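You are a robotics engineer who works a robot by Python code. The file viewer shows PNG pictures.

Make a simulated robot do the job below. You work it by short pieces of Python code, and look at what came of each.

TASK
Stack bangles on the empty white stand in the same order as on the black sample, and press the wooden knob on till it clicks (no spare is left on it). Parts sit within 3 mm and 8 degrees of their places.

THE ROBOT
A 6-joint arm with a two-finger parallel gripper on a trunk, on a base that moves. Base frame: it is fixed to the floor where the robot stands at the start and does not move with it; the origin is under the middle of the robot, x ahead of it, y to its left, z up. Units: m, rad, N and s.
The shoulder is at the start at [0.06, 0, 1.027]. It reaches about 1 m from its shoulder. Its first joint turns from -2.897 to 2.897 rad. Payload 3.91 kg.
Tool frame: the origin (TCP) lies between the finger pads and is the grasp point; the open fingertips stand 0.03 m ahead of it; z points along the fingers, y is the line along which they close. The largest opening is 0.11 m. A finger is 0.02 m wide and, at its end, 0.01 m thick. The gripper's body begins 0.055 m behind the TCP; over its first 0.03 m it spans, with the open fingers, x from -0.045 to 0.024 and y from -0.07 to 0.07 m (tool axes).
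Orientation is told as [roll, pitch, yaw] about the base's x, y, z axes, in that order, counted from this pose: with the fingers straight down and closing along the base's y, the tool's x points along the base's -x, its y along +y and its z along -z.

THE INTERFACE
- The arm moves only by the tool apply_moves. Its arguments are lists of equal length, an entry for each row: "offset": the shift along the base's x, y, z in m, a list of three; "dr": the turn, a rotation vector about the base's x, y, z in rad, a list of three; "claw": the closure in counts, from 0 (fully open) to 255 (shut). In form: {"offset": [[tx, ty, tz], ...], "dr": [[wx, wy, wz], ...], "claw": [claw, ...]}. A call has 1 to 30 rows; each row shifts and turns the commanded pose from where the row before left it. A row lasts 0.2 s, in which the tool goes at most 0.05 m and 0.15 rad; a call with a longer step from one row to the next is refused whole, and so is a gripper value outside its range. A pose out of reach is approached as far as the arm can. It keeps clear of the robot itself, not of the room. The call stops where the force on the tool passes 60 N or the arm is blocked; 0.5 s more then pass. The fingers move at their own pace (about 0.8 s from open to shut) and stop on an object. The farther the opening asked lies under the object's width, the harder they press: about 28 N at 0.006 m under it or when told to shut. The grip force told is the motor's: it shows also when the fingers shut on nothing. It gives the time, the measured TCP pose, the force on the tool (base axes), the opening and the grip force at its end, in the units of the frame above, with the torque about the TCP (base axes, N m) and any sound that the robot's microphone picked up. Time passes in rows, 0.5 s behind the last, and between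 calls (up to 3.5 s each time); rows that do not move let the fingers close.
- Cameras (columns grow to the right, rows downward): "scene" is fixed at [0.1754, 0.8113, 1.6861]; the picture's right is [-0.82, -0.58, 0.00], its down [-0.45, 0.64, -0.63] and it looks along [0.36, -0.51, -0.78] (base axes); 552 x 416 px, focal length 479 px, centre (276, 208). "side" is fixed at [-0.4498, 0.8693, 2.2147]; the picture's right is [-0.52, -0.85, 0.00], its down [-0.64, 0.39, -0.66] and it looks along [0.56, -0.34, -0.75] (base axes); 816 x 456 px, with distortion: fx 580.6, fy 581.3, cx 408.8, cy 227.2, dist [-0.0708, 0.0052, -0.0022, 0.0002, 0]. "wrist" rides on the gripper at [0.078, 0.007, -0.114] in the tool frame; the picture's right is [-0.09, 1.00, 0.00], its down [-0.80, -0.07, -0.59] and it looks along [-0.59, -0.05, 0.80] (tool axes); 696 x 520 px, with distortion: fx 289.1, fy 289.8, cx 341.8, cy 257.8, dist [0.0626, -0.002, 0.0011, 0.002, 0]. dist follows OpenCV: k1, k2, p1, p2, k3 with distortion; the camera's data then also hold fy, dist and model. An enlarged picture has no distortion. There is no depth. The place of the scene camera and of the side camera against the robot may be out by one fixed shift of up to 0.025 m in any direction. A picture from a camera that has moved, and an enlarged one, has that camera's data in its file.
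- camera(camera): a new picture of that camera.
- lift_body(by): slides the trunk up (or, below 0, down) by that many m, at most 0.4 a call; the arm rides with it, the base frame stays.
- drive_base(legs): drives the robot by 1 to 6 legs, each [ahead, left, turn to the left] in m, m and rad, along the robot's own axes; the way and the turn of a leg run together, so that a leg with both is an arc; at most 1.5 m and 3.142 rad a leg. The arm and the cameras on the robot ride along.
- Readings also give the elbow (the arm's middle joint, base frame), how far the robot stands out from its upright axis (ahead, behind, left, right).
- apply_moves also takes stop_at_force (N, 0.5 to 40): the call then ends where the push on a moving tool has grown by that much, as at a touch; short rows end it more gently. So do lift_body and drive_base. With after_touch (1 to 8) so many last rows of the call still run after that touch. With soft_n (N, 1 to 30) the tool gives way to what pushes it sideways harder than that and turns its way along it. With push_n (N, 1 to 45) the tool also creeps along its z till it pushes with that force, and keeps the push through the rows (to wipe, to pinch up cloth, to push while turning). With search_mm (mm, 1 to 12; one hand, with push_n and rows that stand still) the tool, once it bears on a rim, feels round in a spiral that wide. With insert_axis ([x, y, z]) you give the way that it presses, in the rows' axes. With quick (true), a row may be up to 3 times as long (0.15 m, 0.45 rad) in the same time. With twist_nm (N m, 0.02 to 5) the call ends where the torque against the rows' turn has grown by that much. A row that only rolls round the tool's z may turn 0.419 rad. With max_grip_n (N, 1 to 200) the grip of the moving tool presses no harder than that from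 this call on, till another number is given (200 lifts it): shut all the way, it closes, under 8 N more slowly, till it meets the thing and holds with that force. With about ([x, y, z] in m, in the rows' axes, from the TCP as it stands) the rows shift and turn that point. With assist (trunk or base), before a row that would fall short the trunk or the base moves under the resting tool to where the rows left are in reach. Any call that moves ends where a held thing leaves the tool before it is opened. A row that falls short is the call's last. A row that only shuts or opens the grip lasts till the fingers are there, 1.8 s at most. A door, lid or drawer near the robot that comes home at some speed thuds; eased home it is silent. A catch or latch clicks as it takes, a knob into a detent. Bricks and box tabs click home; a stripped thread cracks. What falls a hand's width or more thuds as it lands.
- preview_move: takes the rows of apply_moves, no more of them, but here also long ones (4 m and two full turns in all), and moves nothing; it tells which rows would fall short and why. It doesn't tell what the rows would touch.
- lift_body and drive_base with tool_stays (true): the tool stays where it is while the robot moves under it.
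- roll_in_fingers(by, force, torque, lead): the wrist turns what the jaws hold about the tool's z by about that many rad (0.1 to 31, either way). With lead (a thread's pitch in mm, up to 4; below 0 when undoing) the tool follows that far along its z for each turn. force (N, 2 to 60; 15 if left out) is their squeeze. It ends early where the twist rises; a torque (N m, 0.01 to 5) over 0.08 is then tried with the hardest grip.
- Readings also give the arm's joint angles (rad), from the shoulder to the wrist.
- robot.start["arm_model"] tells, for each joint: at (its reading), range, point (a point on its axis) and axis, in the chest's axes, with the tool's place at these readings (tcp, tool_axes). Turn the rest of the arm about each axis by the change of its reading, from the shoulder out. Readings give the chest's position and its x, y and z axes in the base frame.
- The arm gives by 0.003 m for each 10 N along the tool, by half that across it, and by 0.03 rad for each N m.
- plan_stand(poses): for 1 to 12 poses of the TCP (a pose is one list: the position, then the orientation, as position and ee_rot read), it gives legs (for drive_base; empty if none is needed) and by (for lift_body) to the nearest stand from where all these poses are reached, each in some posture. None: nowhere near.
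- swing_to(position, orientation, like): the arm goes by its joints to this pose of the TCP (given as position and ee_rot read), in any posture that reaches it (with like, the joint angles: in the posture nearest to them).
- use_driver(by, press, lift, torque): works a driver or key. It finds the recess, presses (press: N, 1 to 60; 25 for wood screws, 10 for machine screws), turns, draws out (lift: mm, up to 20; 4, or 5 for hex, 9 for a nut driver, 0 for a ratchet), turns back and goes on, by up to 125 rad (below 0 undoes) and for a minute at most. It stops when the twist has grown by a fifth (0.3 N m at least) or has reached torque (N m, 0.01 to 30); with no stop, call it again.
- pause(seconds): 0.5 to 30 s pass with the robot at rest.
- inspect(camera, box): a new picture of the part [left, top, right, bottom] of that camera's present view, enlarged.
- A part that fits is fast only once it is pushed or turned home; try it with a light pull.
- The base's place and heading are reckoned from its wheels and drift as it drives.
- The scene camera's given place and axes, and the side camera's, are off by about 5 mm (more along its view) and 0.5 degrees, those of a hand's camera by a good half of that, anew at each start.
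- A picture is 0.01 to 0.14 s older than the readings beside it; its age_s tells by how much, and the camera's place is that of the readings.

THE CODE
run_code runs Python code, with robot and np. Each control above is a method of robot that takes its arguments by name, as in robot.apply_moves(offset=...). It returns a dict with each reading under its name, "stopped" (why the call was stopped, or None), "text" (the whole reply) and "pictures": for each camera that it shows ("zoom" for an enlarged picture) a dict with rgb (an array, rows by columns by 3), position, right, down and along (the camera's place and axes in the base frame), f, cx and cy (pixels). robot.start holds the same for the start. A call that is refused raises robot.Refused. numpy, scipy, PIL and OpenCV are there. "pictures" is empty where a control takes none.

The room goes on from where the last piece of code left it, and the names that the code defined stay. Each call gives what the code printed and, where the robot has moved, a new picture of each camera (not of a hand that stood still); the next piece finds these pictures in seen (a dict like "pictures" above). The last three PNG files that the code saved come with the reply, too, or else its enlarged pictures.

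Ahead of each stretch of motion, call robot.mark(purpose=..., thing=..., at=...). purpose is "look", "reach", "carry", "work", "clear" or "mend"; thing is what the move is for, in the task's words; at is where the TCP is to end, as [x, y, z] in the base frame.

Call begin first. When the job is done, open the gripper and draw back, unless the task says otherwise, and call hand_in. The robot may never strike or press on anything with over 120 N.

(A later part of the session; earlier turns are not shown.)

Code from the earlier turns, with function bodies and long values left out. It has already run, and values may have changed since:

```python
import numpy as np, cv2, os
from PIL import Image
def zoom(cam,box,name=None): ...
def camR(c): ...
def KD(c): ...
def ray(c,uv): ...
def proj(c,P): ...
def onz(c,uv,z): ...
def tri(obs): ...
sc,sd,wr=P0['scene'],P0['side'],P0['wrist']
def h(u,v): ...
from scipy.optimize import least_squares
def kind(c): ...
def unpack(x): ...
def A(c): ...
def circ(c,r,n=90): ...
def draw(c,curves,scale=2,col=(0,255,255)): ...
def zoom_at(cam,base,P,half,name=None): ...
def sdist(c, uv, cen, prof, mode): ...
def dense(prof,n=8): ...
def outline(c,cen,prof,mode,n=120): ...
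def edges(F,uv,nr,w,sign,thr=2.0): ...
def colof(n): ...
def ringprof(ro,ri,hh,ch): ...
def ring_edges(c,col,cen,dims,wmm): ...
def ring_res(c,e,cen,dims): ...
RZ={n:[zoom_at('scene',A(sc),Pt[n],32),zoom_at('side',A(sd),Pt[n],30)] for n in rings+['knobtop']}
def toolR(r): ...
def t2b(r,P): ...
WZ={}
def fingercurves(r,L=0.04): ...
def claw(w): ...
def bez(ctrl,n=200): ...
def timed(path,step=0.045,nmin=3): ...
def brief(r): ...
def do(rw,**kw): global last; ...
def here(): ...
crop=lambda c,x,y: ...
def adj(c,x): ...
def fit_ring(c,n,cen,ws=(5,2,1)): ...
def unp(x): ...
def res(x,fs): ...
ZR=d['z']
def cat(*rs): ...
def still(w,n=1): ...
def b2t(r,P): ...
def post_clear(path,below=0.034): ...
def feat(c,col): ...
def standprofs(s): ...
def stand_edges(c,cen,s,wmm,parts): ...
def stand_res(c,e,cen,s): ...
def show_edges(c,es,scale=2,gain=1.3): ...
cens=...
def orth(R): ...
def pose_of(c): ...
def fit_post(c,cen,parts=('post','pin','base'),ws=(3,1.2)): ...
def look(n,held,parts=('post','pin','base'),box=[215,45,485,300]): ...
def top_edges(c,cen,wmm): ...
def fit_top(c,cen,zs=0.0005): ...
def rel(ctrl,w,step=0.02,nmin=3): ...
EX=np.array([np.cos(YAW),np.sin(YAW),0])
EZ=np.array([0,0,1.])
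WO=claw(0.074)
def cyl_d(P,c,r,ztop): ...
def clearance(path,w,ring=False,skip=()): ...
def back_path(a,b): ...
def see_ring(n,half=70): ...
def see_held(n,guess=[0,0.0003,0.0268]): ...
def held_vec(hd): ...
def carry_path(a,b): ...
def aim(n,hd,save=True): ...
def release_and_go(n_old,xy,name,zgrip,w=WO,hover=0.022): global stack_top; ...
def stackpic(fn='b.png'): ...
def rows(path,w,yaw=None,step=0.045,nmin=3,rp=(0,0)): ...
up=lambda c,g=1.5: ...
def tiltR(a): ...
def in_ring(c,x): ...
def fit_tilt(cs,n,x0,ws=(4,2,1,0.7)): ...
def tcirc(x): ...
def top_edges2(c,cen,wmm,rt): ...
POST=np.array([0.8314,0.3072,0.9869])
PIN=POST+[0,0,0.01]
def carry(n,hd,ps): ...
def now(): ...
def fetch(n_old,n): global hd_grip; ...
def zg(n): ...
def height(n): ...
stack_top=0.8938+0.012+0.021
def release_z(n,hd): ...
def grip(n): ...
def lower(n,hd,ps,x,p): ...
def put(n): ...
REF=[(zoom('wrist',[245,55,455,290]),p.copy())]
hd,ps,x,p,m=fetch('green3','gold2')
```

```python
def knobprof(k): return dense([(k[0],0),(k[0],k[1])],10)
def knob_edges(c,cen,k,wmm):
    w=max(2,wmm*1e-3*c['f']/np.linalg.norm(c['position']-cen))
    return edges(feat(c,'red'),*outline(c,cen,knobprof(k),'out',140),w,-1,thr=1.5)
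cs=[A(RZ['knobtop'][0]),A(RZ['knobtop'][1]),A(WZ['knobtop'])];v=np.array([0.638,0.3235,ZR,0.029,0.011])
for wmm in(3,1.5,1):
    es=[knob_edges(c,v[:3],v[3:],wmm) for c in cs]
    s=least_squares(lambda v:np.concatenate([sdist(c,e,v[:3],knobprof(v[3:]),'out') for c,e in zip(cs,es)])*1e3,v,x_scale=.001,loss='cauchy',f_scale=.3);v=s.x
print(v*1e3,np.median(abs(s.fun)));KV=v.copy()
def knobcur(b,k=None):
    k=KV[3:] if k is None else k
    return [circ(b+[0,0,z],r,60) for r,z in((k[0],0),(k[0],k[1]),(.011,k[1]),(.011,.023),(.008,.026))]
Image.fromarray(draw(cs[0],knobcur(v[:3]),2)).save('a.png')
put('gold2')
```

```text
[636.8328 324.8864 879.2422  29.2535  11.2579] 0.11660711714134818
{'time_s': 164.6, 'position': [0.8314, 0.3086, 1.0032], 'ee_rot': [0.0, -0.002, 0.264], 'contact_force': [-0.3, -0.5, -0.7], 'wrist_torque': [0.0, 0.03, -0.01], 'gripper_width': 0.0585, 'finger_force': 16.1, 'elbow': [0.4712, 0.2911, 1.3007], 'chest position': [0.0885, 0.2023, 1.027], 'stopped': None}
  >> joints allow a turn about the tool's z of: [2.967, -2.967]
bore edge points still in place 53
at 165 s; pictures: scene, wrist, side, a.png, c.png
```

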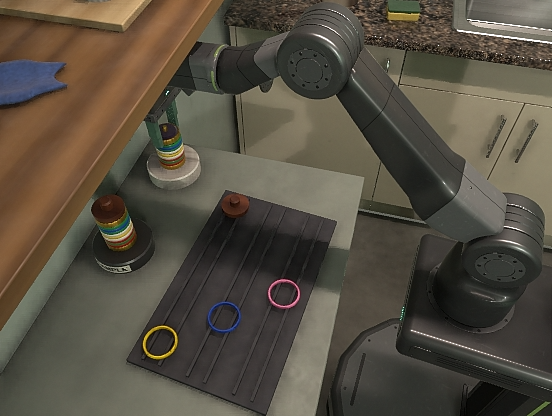

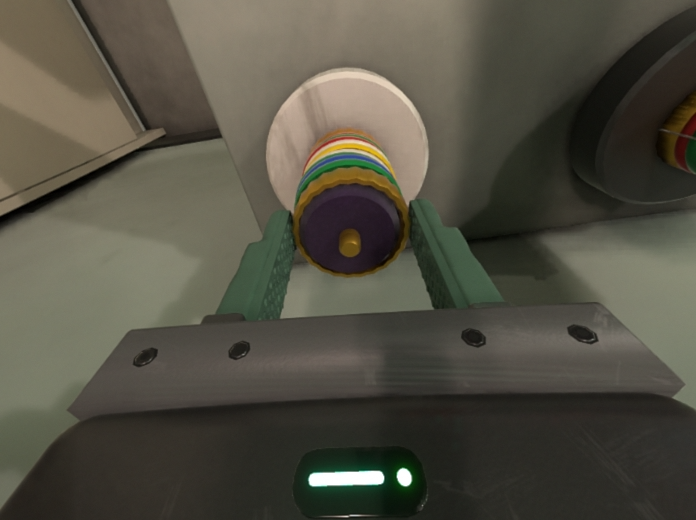

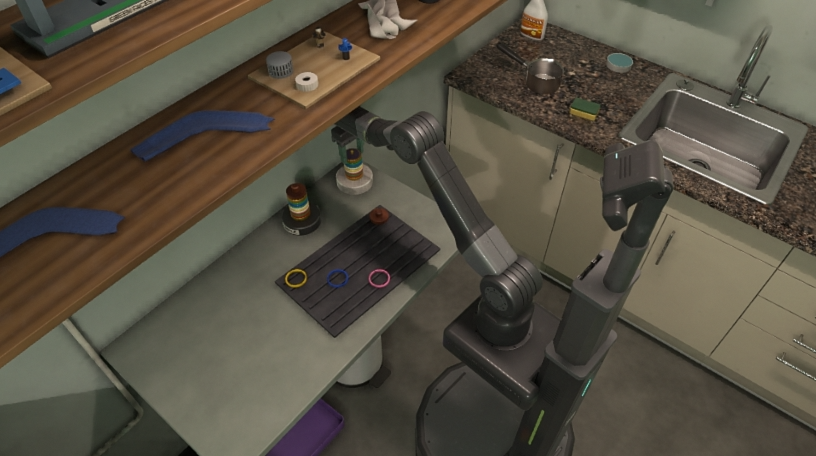

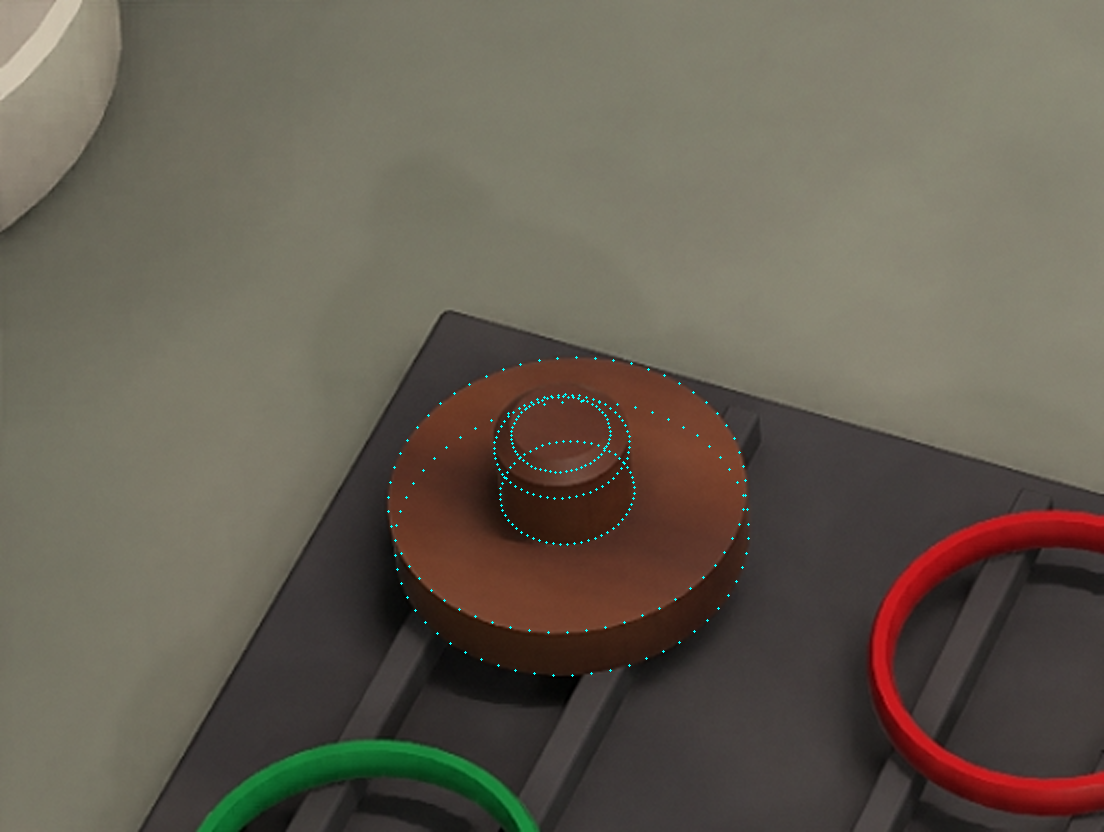

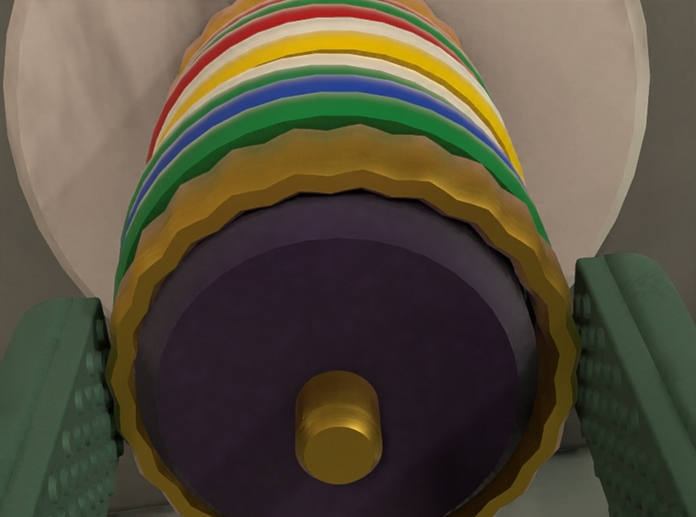

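```python
stack_top+=0.012;KNOB=np.r_[KV[:2],0.9085]
goal=np.r_[KV[:2],0.9455];a=here()
path=bez([a,a+0.015*EZ-0.01*EX,a-0.08*EX+0.025*EZ,np.r_[(a-0.15*EX)[:2],a[2]+0.02],goal+0.06*EZ,goal+0.03*EZ,goal]);print(clearance(path,0.074))
rw=rows(path,WO,step=0.042);s_=np.cumsum(np.linalg.norm(rw['offset'],axis=1));WK=claw(0.04)
rw['claw']=[WO if v<0.11 else WK for v in s_];print(rw['claw'])
assert 'every row' in robot.preview_move(**rw)['text']
robot.mark(purpose='clear',thing='gold bangle',at=here().tolist())
do(still(WO,1))
c=zoom('wrist',[275,155,430,285]);pt,_,m2=fit_top(A(c),POST);REF.append((zoom('wrist',[245,55,455,290]),pt.copy()));TOPC=c
xg,_,mg=fit_ring(A(c),'gold2',pt-[0,0,0.012],(2.5,1.5,1));print('top gold vs post top',(xg-pt)*1e3,mg,m2)
robot.mark(purpose='reach',thing='wooden knob',at=[*KV[:2],0.9215])
do(rw);stackpic()
def fit_knob(c,cen,ws=(3,1.5,0.8)):
    v=np.array(cen,float)
    for wmm in ws:
        e=knob_edges(c,v,KV[3:],wmm)
        s=least_squares(lambda v:sdist(c,e,v,knobprof(KV[3:]),'out')*1e3,v,x_scale=.001,loss='cauchy',f_scale=.2);v=s.x
    return v,e,float(np.median(abs(s.fun)))
c=zoom('wrist',[275,125,430,260]);ps=pose_of(c);k,e,m=fit_knob(A(c),KV[:3]);print(k*1e3,ps,m,len(e))
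assert np.linalg.norm(k-KV[:3])<0.005
nominal=np.array([0,0,-0.024]);dv=k+[0,0,KV[4]+0.0305]-ps['position'];dv=nominal+(dv-nominal)*[0.9,0.7,0.8]
do(cat(rel([dv*[1,1,.3],dv],WK,step=0.011),still(255,1)),max_grip_n=200)
c=zoom('wrist',[275,135,430,275]);ps=pose_of(c);k,e,m=fit_knob(A(c),k);hk=b2t(ps,k);print('knob in tool',hk*1e3,m,len(e))
Image.fromarray(show_edges(A(c),[e],1)).save('a.png')
```

```text
{'post': 10.6, 'pin': 30.6, 'stack': 4.6, 'foot': 79.2, 'sample': 130.5, 'knob': 9.9, 'rings': 169.3}
[83, 83, 83, 83, 162, 162, 162, 162, 162]
{'time_s': 165.4, 'position': [0.8311, 0.3091, 1.0034], 'ee_rot': [0.0, 0.0, 0.264], 'contact_force': [-0.4, -0.4, 0.2], 'wrist_torque': [0.01, 0.0, -0.01], 'gripper_width': 0.0745, 'finger_force': 0.1, 'elbow': [0.4716, 0.296, 1.3032], 'chest position': [0.0885, 0.2023, 1.027], 'stopped': None}
  >> mean force: [-0.26, 0.0, -0.35]
  >> joints allow a turn about the tool's z of: [2.967, -2.967]
top gold vs post top [ -0.6249   0.4086 -10.9337] 0.22375347089517544 0.05852539981056511
{'time_s': 167.7, 'position': [0.636, 0.3256, 0.9445], 'ee_rot': [-0.001, -0.002, 0.264], 'contact_force': [-0.3, -0.6, -0.3], 'wrist_torque': [-0.03, 0.02, 0.0], 'gripper_width': 0.0445, 'finger_force': 0.0, 'elbow': [0.3569, 0.2951, 1.3961], 'chest position': [0.0869, 0.2029, 1.0262], 'stopped': None}
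  >> joints allow a turn about the tool's z of: [2.793, -2.967]
[637.6759 324.0766 878.541 ] {'position': array([0.6355, 0.3248, 0.9447]), 'ee_rot': array([-0.0011, -0.0021,  0.2625])} 0.03604908478825608 130
{'time_s': 169.5, 'position': [0.6393, 0.3238, 0.921], 'ee_rot': [-0.001, 0.0, 0.264], 'contact_force': [0.2, 0.4, 0.0], 'wrist_torque': [0.01, 0.03, -0.01], 'gripper_width': 0.0205, 'finger_force': 27.6, 'elbow': [0.3761, 0.3001, 1.3844], 'chest position': [0.0869, 0.2029, 1.0262], 'stopped': None}
  >> joints allow a turn about the tool's z of: [2.793, -2.967]
knob in tool [ 1.122   0.3068 42.0127] 0.034798156751112905 108
at 170 s; pictures: scene, wrist, side, b.png, a.png
```

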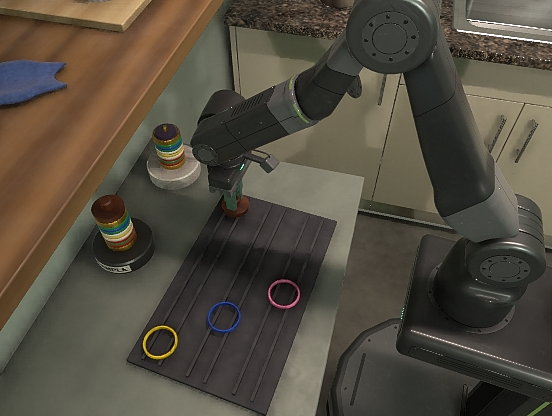

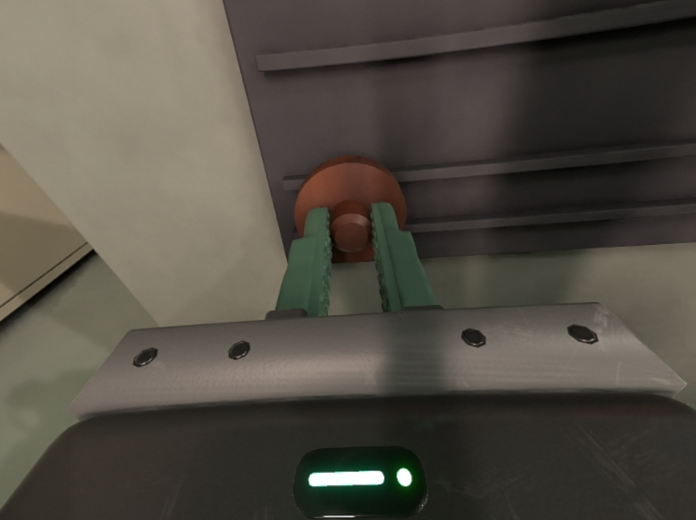

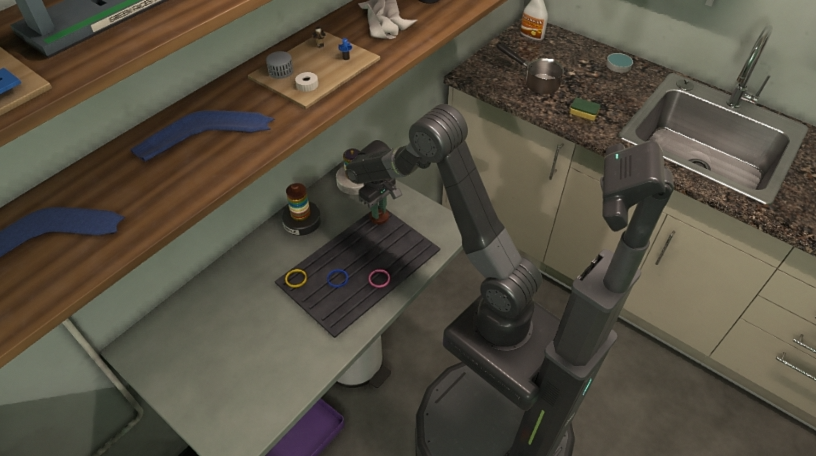

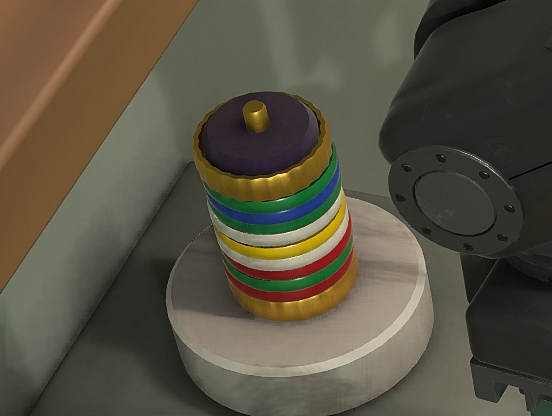

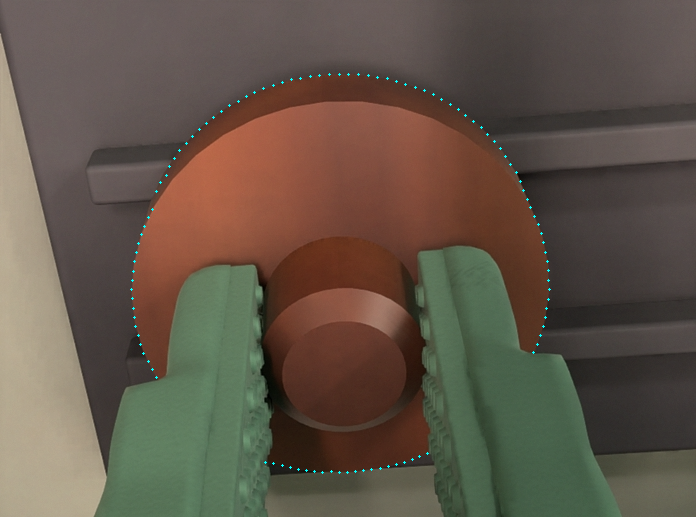

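```python
goal=np.r_[(POST-held_vec(hk))[:2],PIN[2]+0.013+hk[2]];a=(here()+ps['position'])/2
path=bez([a,a+0.09*EZ,[*(a[:2]*0.75+goal[:2]*0.25),goal[2]+0.022],[*(a[:2]*0.2+goal[:2]*0.8),goal[2]+0.012],goal+0.008*EZ,goal])
print(post_clear(path,hk[2]),path[:,2].max());assert post_clear(path,hk[2])>0.005
rw=cat(rows(path,255,step=0.038),dict(offset=[[0,0,-v] for v in(.004,.003,.002)],dr=[[0,0,0]]*3,claw=[255]*3))
assert 'every row' in robot.preview_move(**rw)['text']
robot.mark(purpose='carry',thing='wooden knob',at=[*goal[:2],goal[2]-0.009])
do(rw)
c=zoom('wrist',[275,135,430,275]);ps=pose_of(c);cw=zoom('wrist',[245,45,455,280])
k,e,m=fit_knob(A(c),t2b(ps,hk),(1,.6));print('knob in tool',b2t(ps,k)*1e3,m,len(e),'knob',t2b(ps,hk)*1e3)
for cr,pr in REF:
    q,e_,m_=fit_post(A(cr),pr,('base',),(3,1.5,1));print('ref base-top',(q-pr)*1e3,m_,pose_of(cr)['ee_rot'])
q,eb,mb=fit_post(A(cw),POST,('base',),(3,1.5,1));print('post by base',q*1e3,mb,ps)
s1=zoom_at('scene',A(sc),PIN-[0,0,0.02],36);s2=zoom_at('side',A(sd),PIN-[0,0,0.02],36)
Image.fromarray(show_edges(A(cw),[eb['base']],2,1.1)).save('a.png')
for cc,c0,fn in((s1,cens[0],'b.png'),(s2,cens[1],'c.png')):
    Image.fromarray(draw(A(cc),knobcur(c0+[0,0,t2b(ps,hk)[2]-POST[2]])[:2],2)).save(fn)
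```

```text
0.013000000000000012 1.059947958532514
{'time_s': 172.6, 'position': [0.8339, 0.3069, 1.043], 'ee_rot': [0.001, 0.0, 0.264], 'contact_force': [0.2, 0.7, -0.5], 'wrist_torque': [0.03, -0.03, -0.02], 'gripper_width': 0.0205, 'finger_force': 28.5, 'elbow': [0.4647, 0.2927, 1.3079], 'chest position': [0.0891, 0.2034, 1.027], 'stopped': None}
  >> joints allow a turn about the tool's z of: [2.967, -2.967]
knob in tool [ 1.037   0.3176 42.3075] 0.03904844363870549 85 knob [ 831.5114  306.585  1000.2653]
ref base-top [ 0.362  -0.0876 -0.5757] 0.05268169763569808 [-0.      0.0006  0.2606]
ref base-top [ 0.6773 -0.1063 -0.6638] 0.07453337970312474 [-0.0015 -0.0034  0.2607]
ref base-top [ 0.0433  0.1358 -0.3479] 0.047332465009708447 [0.0017 0.0005 0.2627]
post by base [832.2982 306.9055 986.9546] 0.07088224351296801 {'position': array([0.8326, 0.3066, 1.0423]), 'ee_rot': array([-0.0006, -0.0009,  0.2619])}
at 173 s; pictures: scene, wrist, side, a.png, b.png, c.png
```

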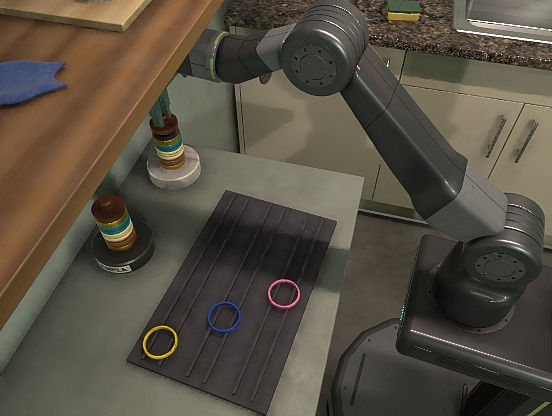

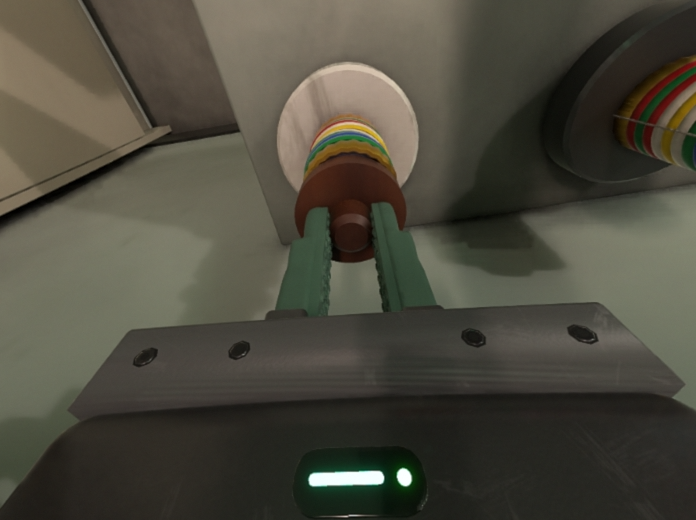

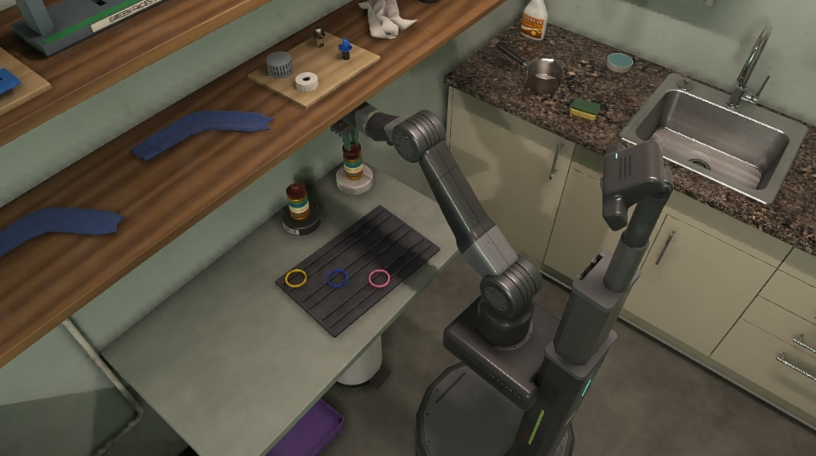

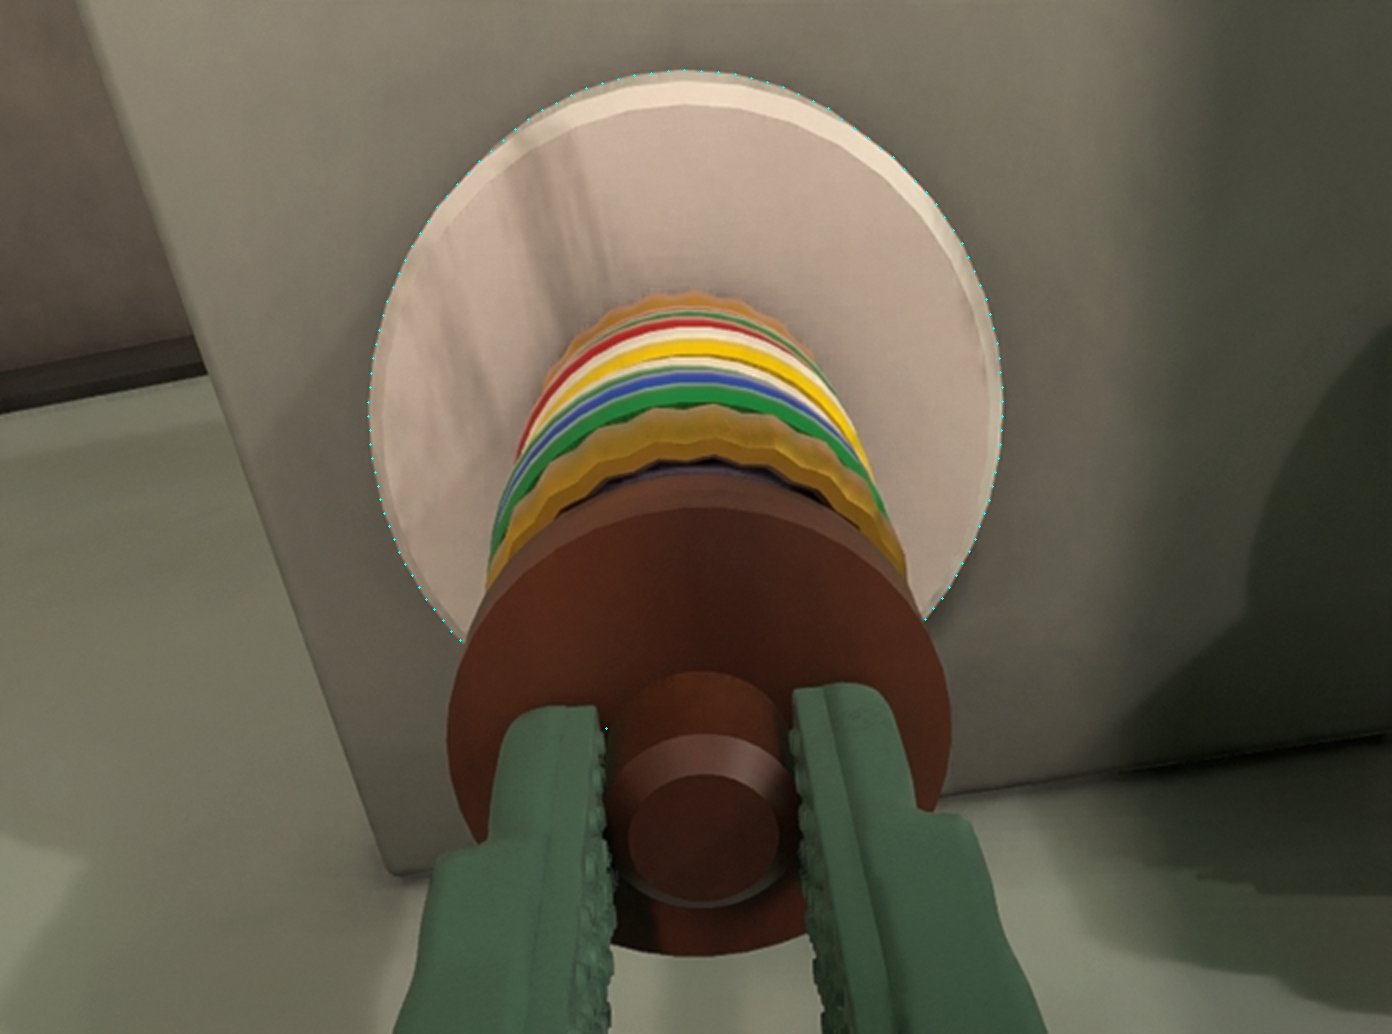

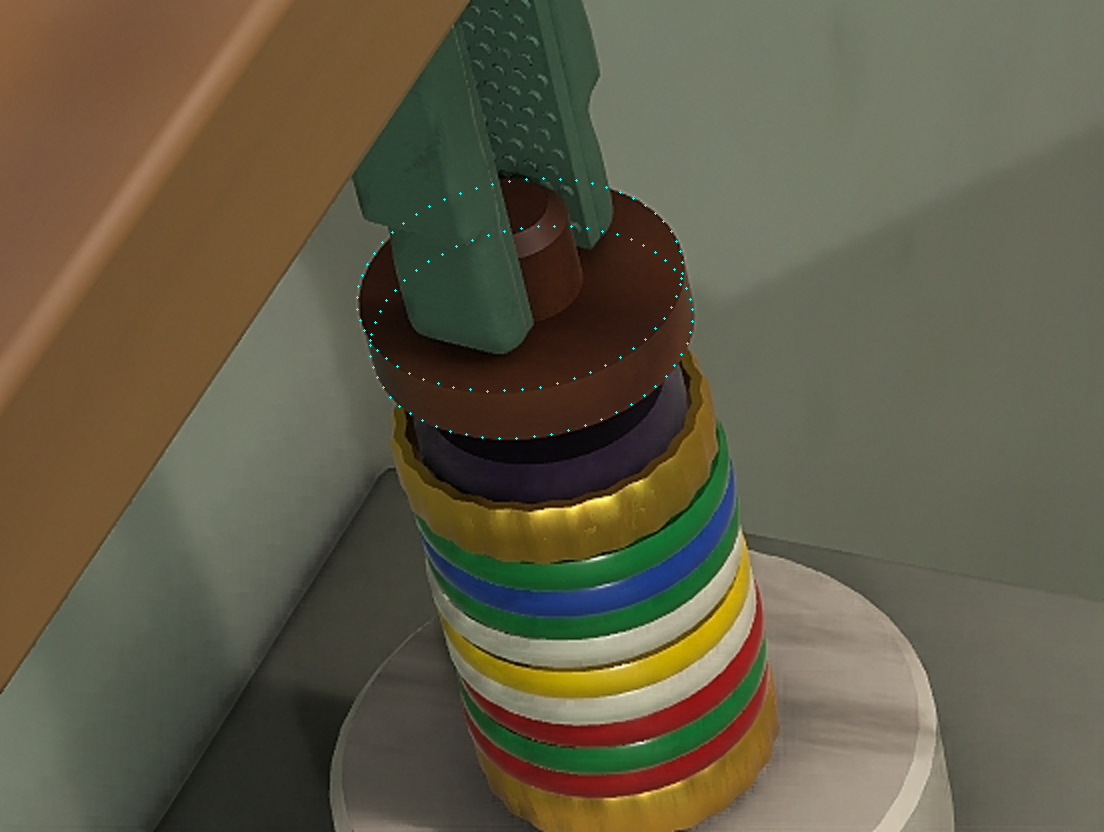

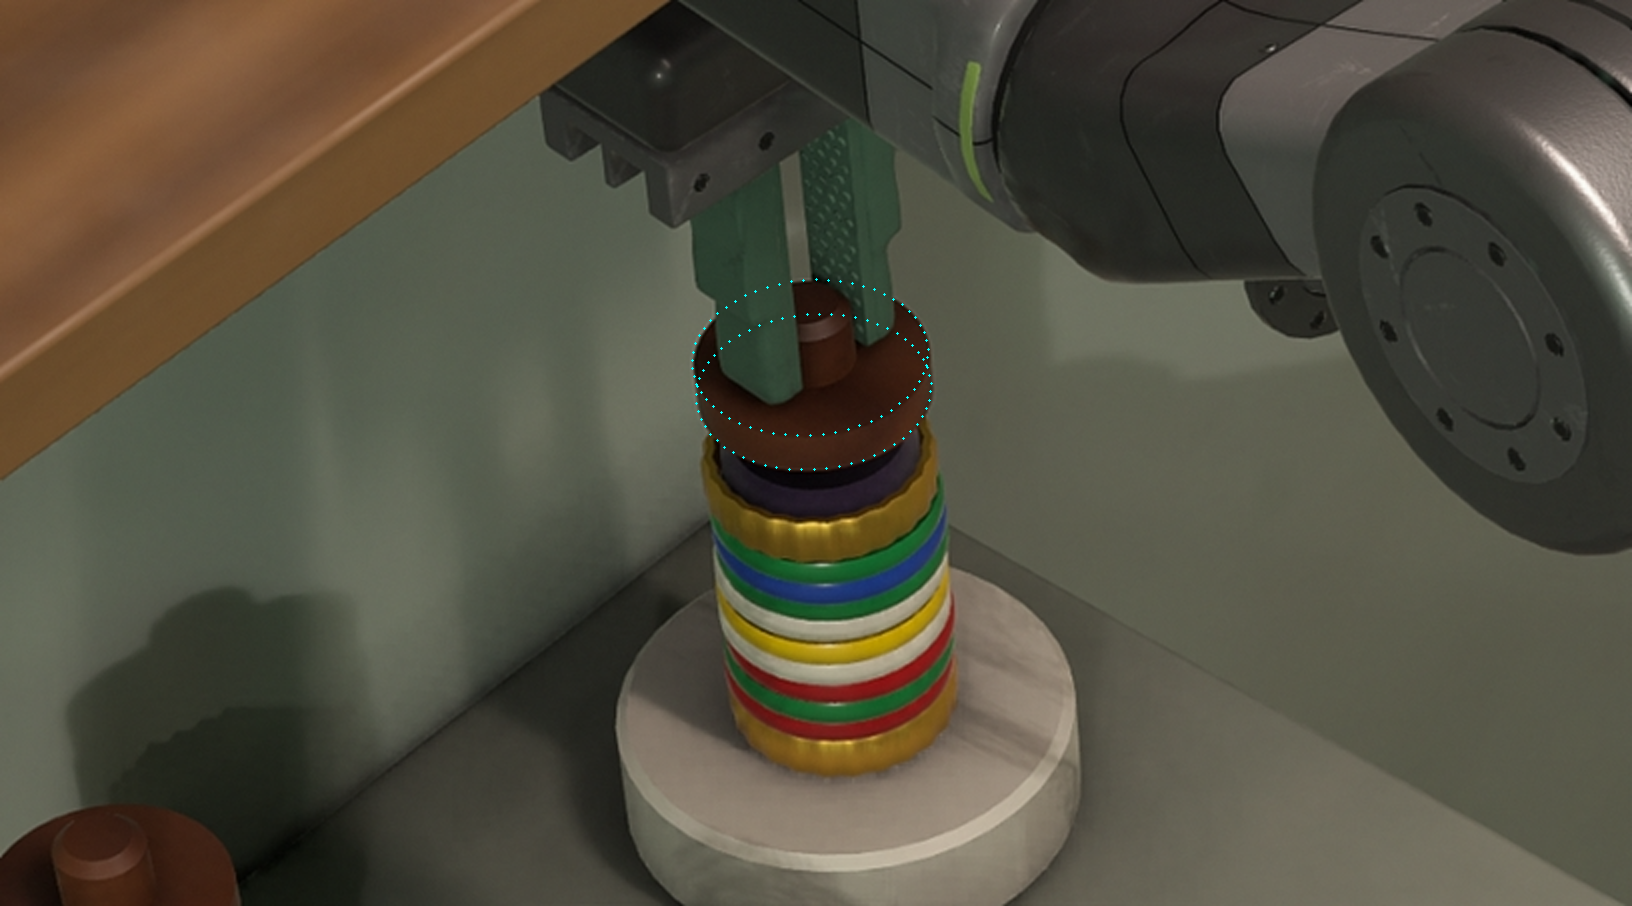

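```python
robot.mark(purpose='work',thing='wooden knob',at=[0.8329,0.3069,1.0285])
off=[[0.0002,0.0003,-0.001]]+[[0,0,-0.002]]*7
do(dict(offset=off,dr=[[0,0,0]]*len(off),claw=[255]*len(off)),stop_at_force=6)
def knob_state():
    c=zoom('wrist',[275,135,430,275]);ps=pose_of(c);cw=zoom('wrist',[245,45,455,280])
    k,e,m=fit_knob(A(c),t2b(ps,hk),(1.2,.6));q,eb,mb=fit_post(A(cw),POST,('base',),(3,1.5,1));q=q-np.array([.00035,0,-.0005])
    print('knob in tool',np.round(b2t(ps,k)*1e3,1),'knob - post top',np.round((k-q)*1e3,1),round(m,2),round(mb,2),ps)
    s1=zoom_at('scene',A(sc),PIN-[0,0,0.04],36)
    Image.fromarray(draw(A(s1),knobcur(cens[0])[:2],2)).save('b.png');return k-q
dk=knob_state()
```

```text
{'time_s': 174.3, 'position': [0.8333, 0.3083, 1.0312], 'ee_rot': [0.001, -0.002, 0.264], 'contact_force': [0.9, 0.3, 4.9], 'wrist_torque': [0.06, 0.04, 0.01], 'gripper_width': 0.0205, 'finger_force': 27.9, 'elbow': [0.4701, 0.2909, 1.3065], 'chest position': [0.0887, 0.2033, 1.0271], 'stopped': None}
  >> joints allow a turn about the tool's z of: [2.967, -2.967]
knob in tool [ 1.2  0.3 42.1] knob - post top [-0.7  0.2  1.3] 0.05 0.06 {'position': array([0.8326, 0.308 , 1.0305]), 'ee_rot': array([-0.0019, -0.003 ,  0.2632])}
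at 174 s; pictures: scene, wrist, side, b.png
```

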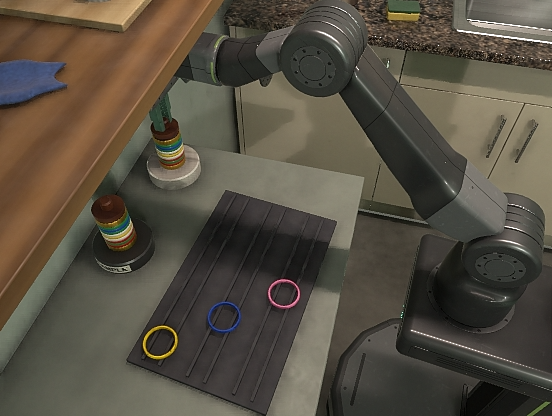

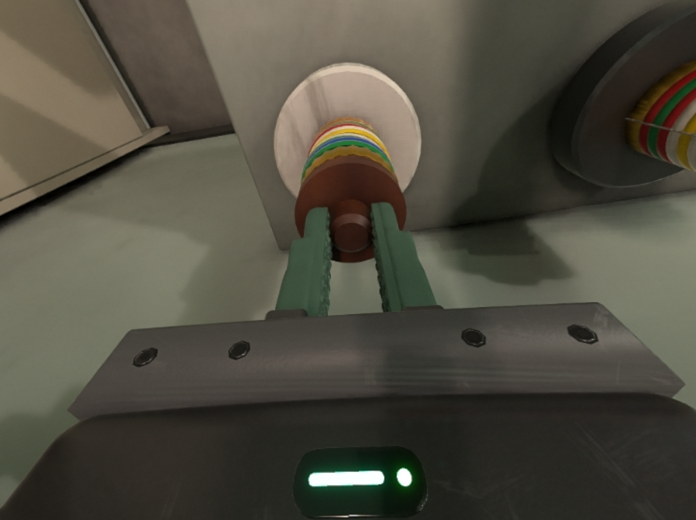

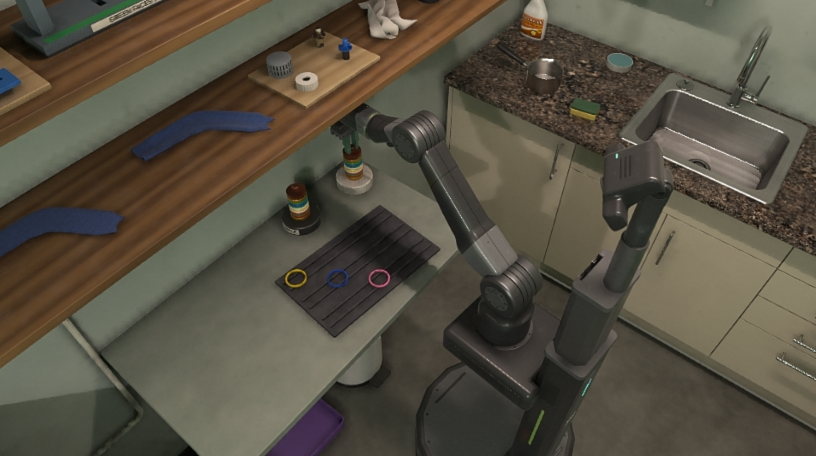

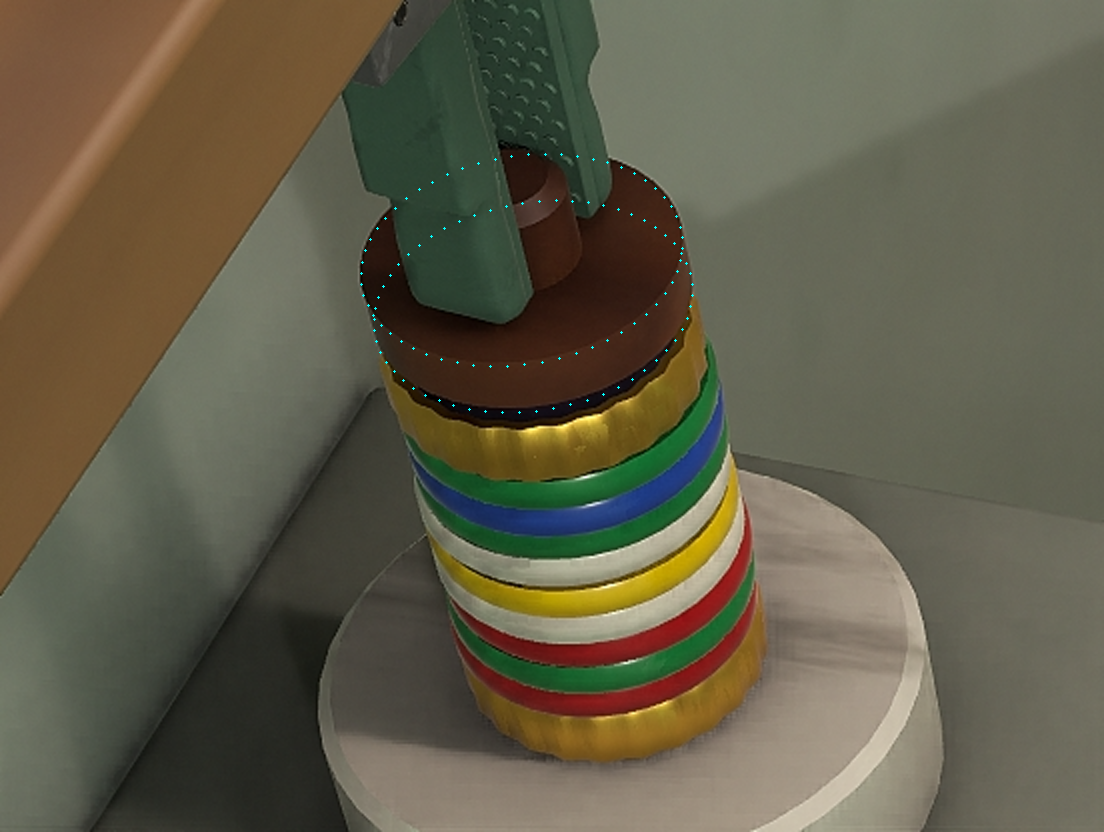

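```python
do(still(255,3),push_n=22)
dk=knob_state()
```

```text
{'time_s': 175.1, 'position': [0.8329, 0.3071, 1.0308], 'ee_rot': [-0.002, -0.008, 0.262], 'contact_force': [-0.3, -0.2, 21.0], 'wrist_torque': [-0.04, 0.09, 0.0], 'gripper_width': 0.0205, 'finger_force': 27.9, 'elbow': [0.4707, 0.289, 1.304], 'chest position': [0.0871, 0.2016, 1.0277], 'stopped': None}
  >> mean force: [0.78, -0.42, 15.33]
  >> joints allow a turn about the tool's z of: [2.967, -2.967]
  >> heard: snap
knob in tool [ 1.3  0.4 42. ] knob - post top [-0.5  0.   0.2] 0.03 0.07 {'position': array([0.8324, 0.3069, 1.0289]), 'ee_rot': array([-0.0037, -0.0088,  0.2631])}
at 175 s; pictures: scene, wrist, side, b.png
```

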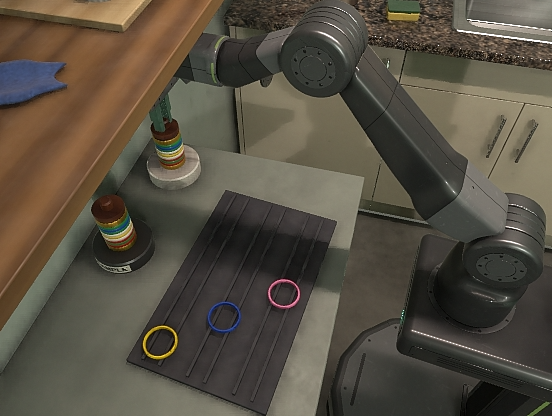

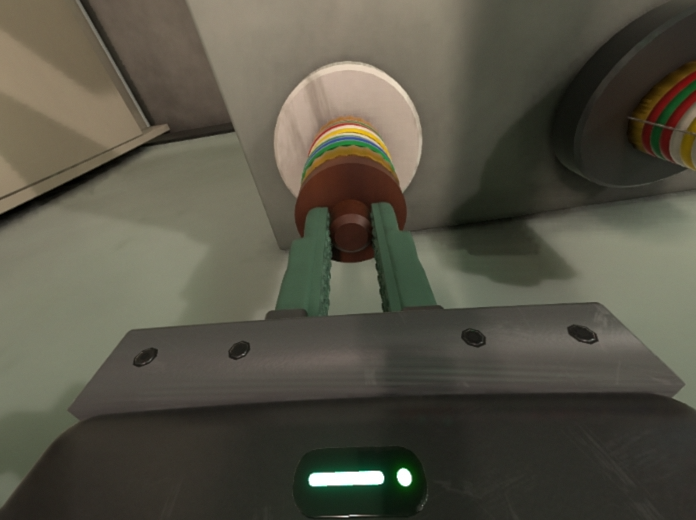

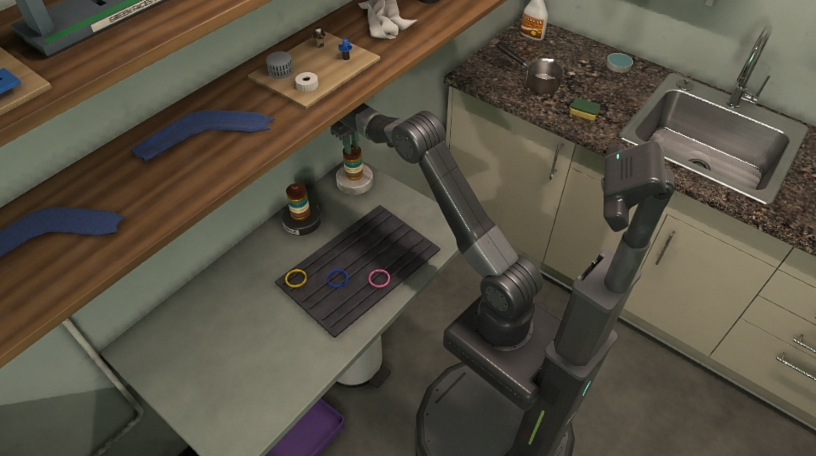

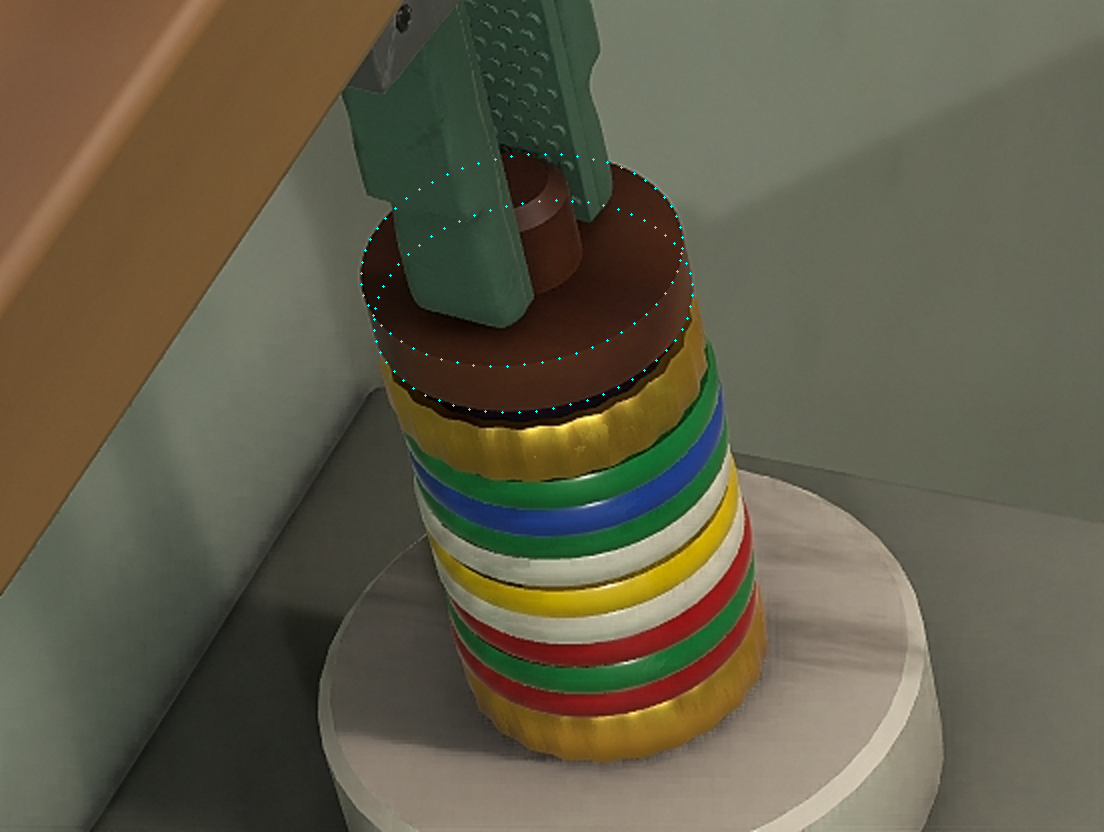

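```python
q=robot.pause(seconds=0.5);last=q;brief(q);fz=q.get('mean force',q['contact_force'])[2]
up_=(fz+3.5)*0.00028;print(fz,up_)
do(cat(dict(offset=[[0,0,up_*f] for f in(.35,.3,.2,.15)],dr=[[0,0,0]]*4,claw=[255]*4),still(255,3)))
dk=knob_state()
```

```text
{'time_s': 175.6, 'position': [0.8329, 0.3071, 1.0308], 'ee_rot': [-0.002, -0.008, 0.262], 'contact_force': [1.1, -1.8, 20.9], 'wrist_torque': [-0.03, 0.05, 0.02], 'gripper_width': 0.0205, 'finger_force': 27.9, 'elbow': [0.4707, 0.289, 1.304], 'chest position': [0.0871, 0.2016, 1.0275], 'stopped': None}
  >> mean force: [0.36, -0.74, 20.74]
20.74 0.006787199999999999
{'time_s': 177.1, 'position': [0.833, 0.3072, 1.0308], 'ee_rot': [-0.001, -0.003, 0.264], 'contact_force': [-1.3, -1.2, 4.2], 'wrist_torque': [-0.02, -0.06, 0.01], 'gripper_width': 0.0205, 'finger_force': 28.1, 'elbow': [0.4693, 0.2913, 1.3029], 'chest position': [0.0874, 0.2018, 1.0269], 'stopped': None}
  >> mean force: [-0.77, -0.83, 5.71]
  >> joints allow a turn about the tool's z of: [2.967, -2.967]
knob in tool [ 1.3  0.4 42. ] knob - post top [-0.3  0.1  0.2] 0.02 0.07 {'position': array([0.831 , 0.3067, 1.0287]), 'ee_rot': array([-0.0041, -0.0045,  0.261 ])}
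at 177 s; pictures: scene, wrist, side, b.png
```

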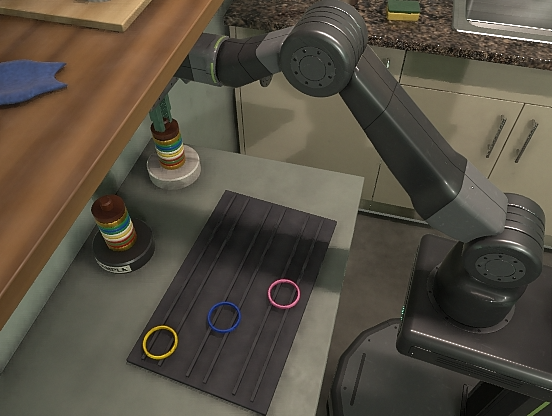

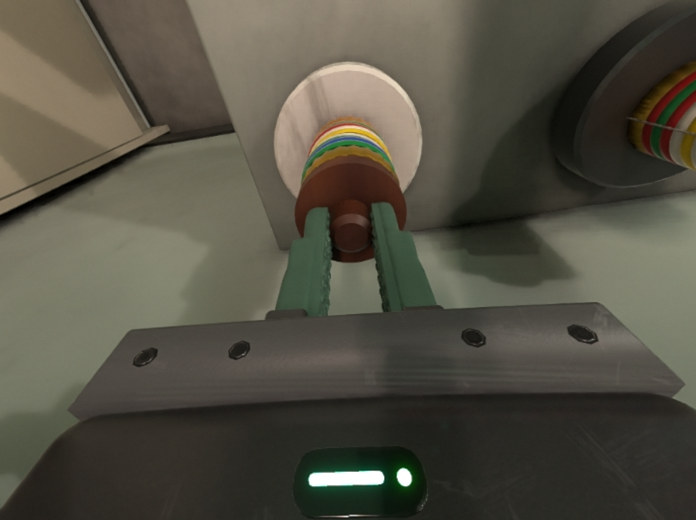

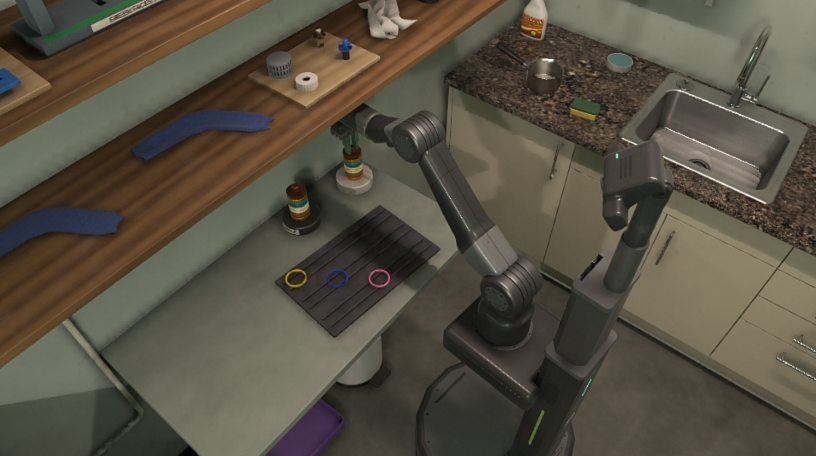

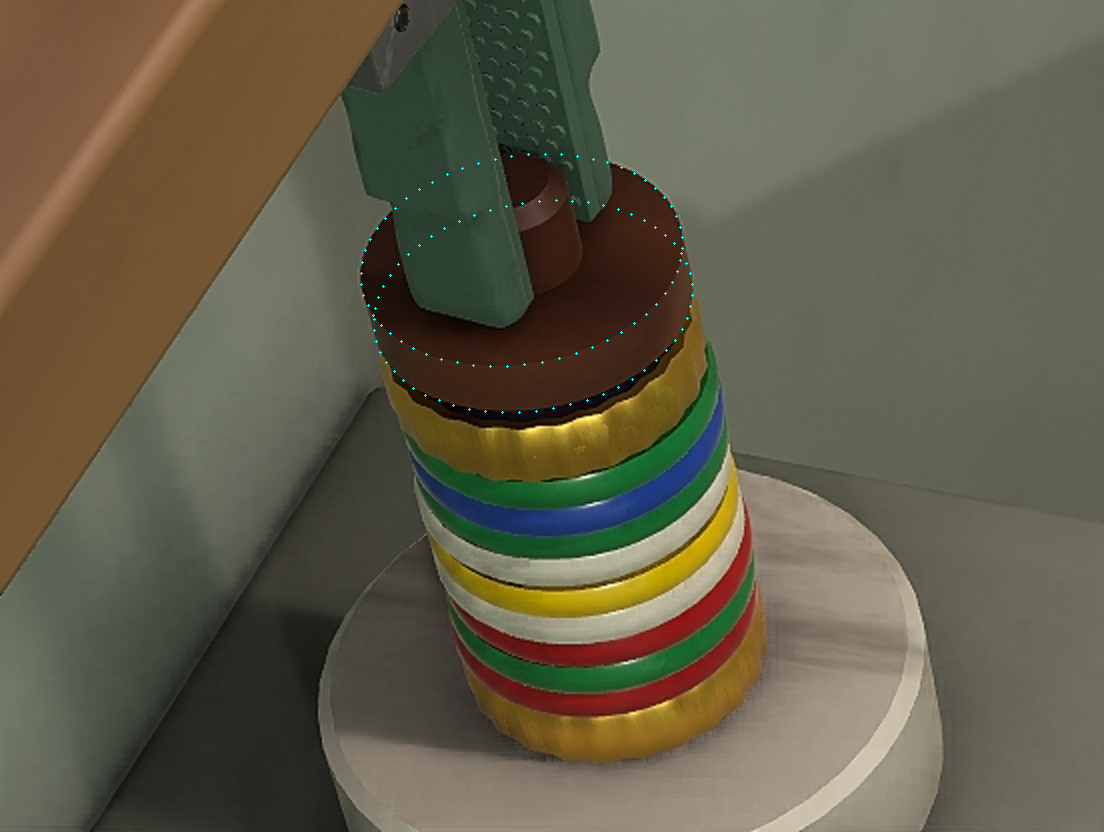

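```python
do(cat(dict(offset=[[0,0,v] for v in(.0016,.0012,.0009)],dr=[[0,0,0]]*3,claw=[255]*3),still(255,3)))
dk=knob_state()
```

```text
{'time_s': 178.4, 'position': [0.833, 0.3072, 1.0308], 'ee_rot': [-0.001, -0.003, 0.264], 'contact_force': [1.2, -2.3, 1.7], 'wrist_torque': [-0.01, -0.11, 0.01], 'gripper_width': 0.0205, 'finger_force': 28.0, 'elbow': [0.4693, 0.2913, 1.3029], 'chest position': [0.0879, 0.2017, 1.0269], 'stopped': None}
  >> mean force: [0.82, -1.4, 1.92]
  >> joints allow a turn about the tool's z of: [2.967, -2.967]
knob in tool [ 1.3  0.4 42. ] knob - post top [-0.4  0.1  0.3] 0.04 0.07 {'position': array([0.831 , 0.3068, 1.0288]), 'ee_rot': array([-0.0042, -0.0042,  0.261 ])}
at 178 s; pictures: scene, wrist, side, b.png
```

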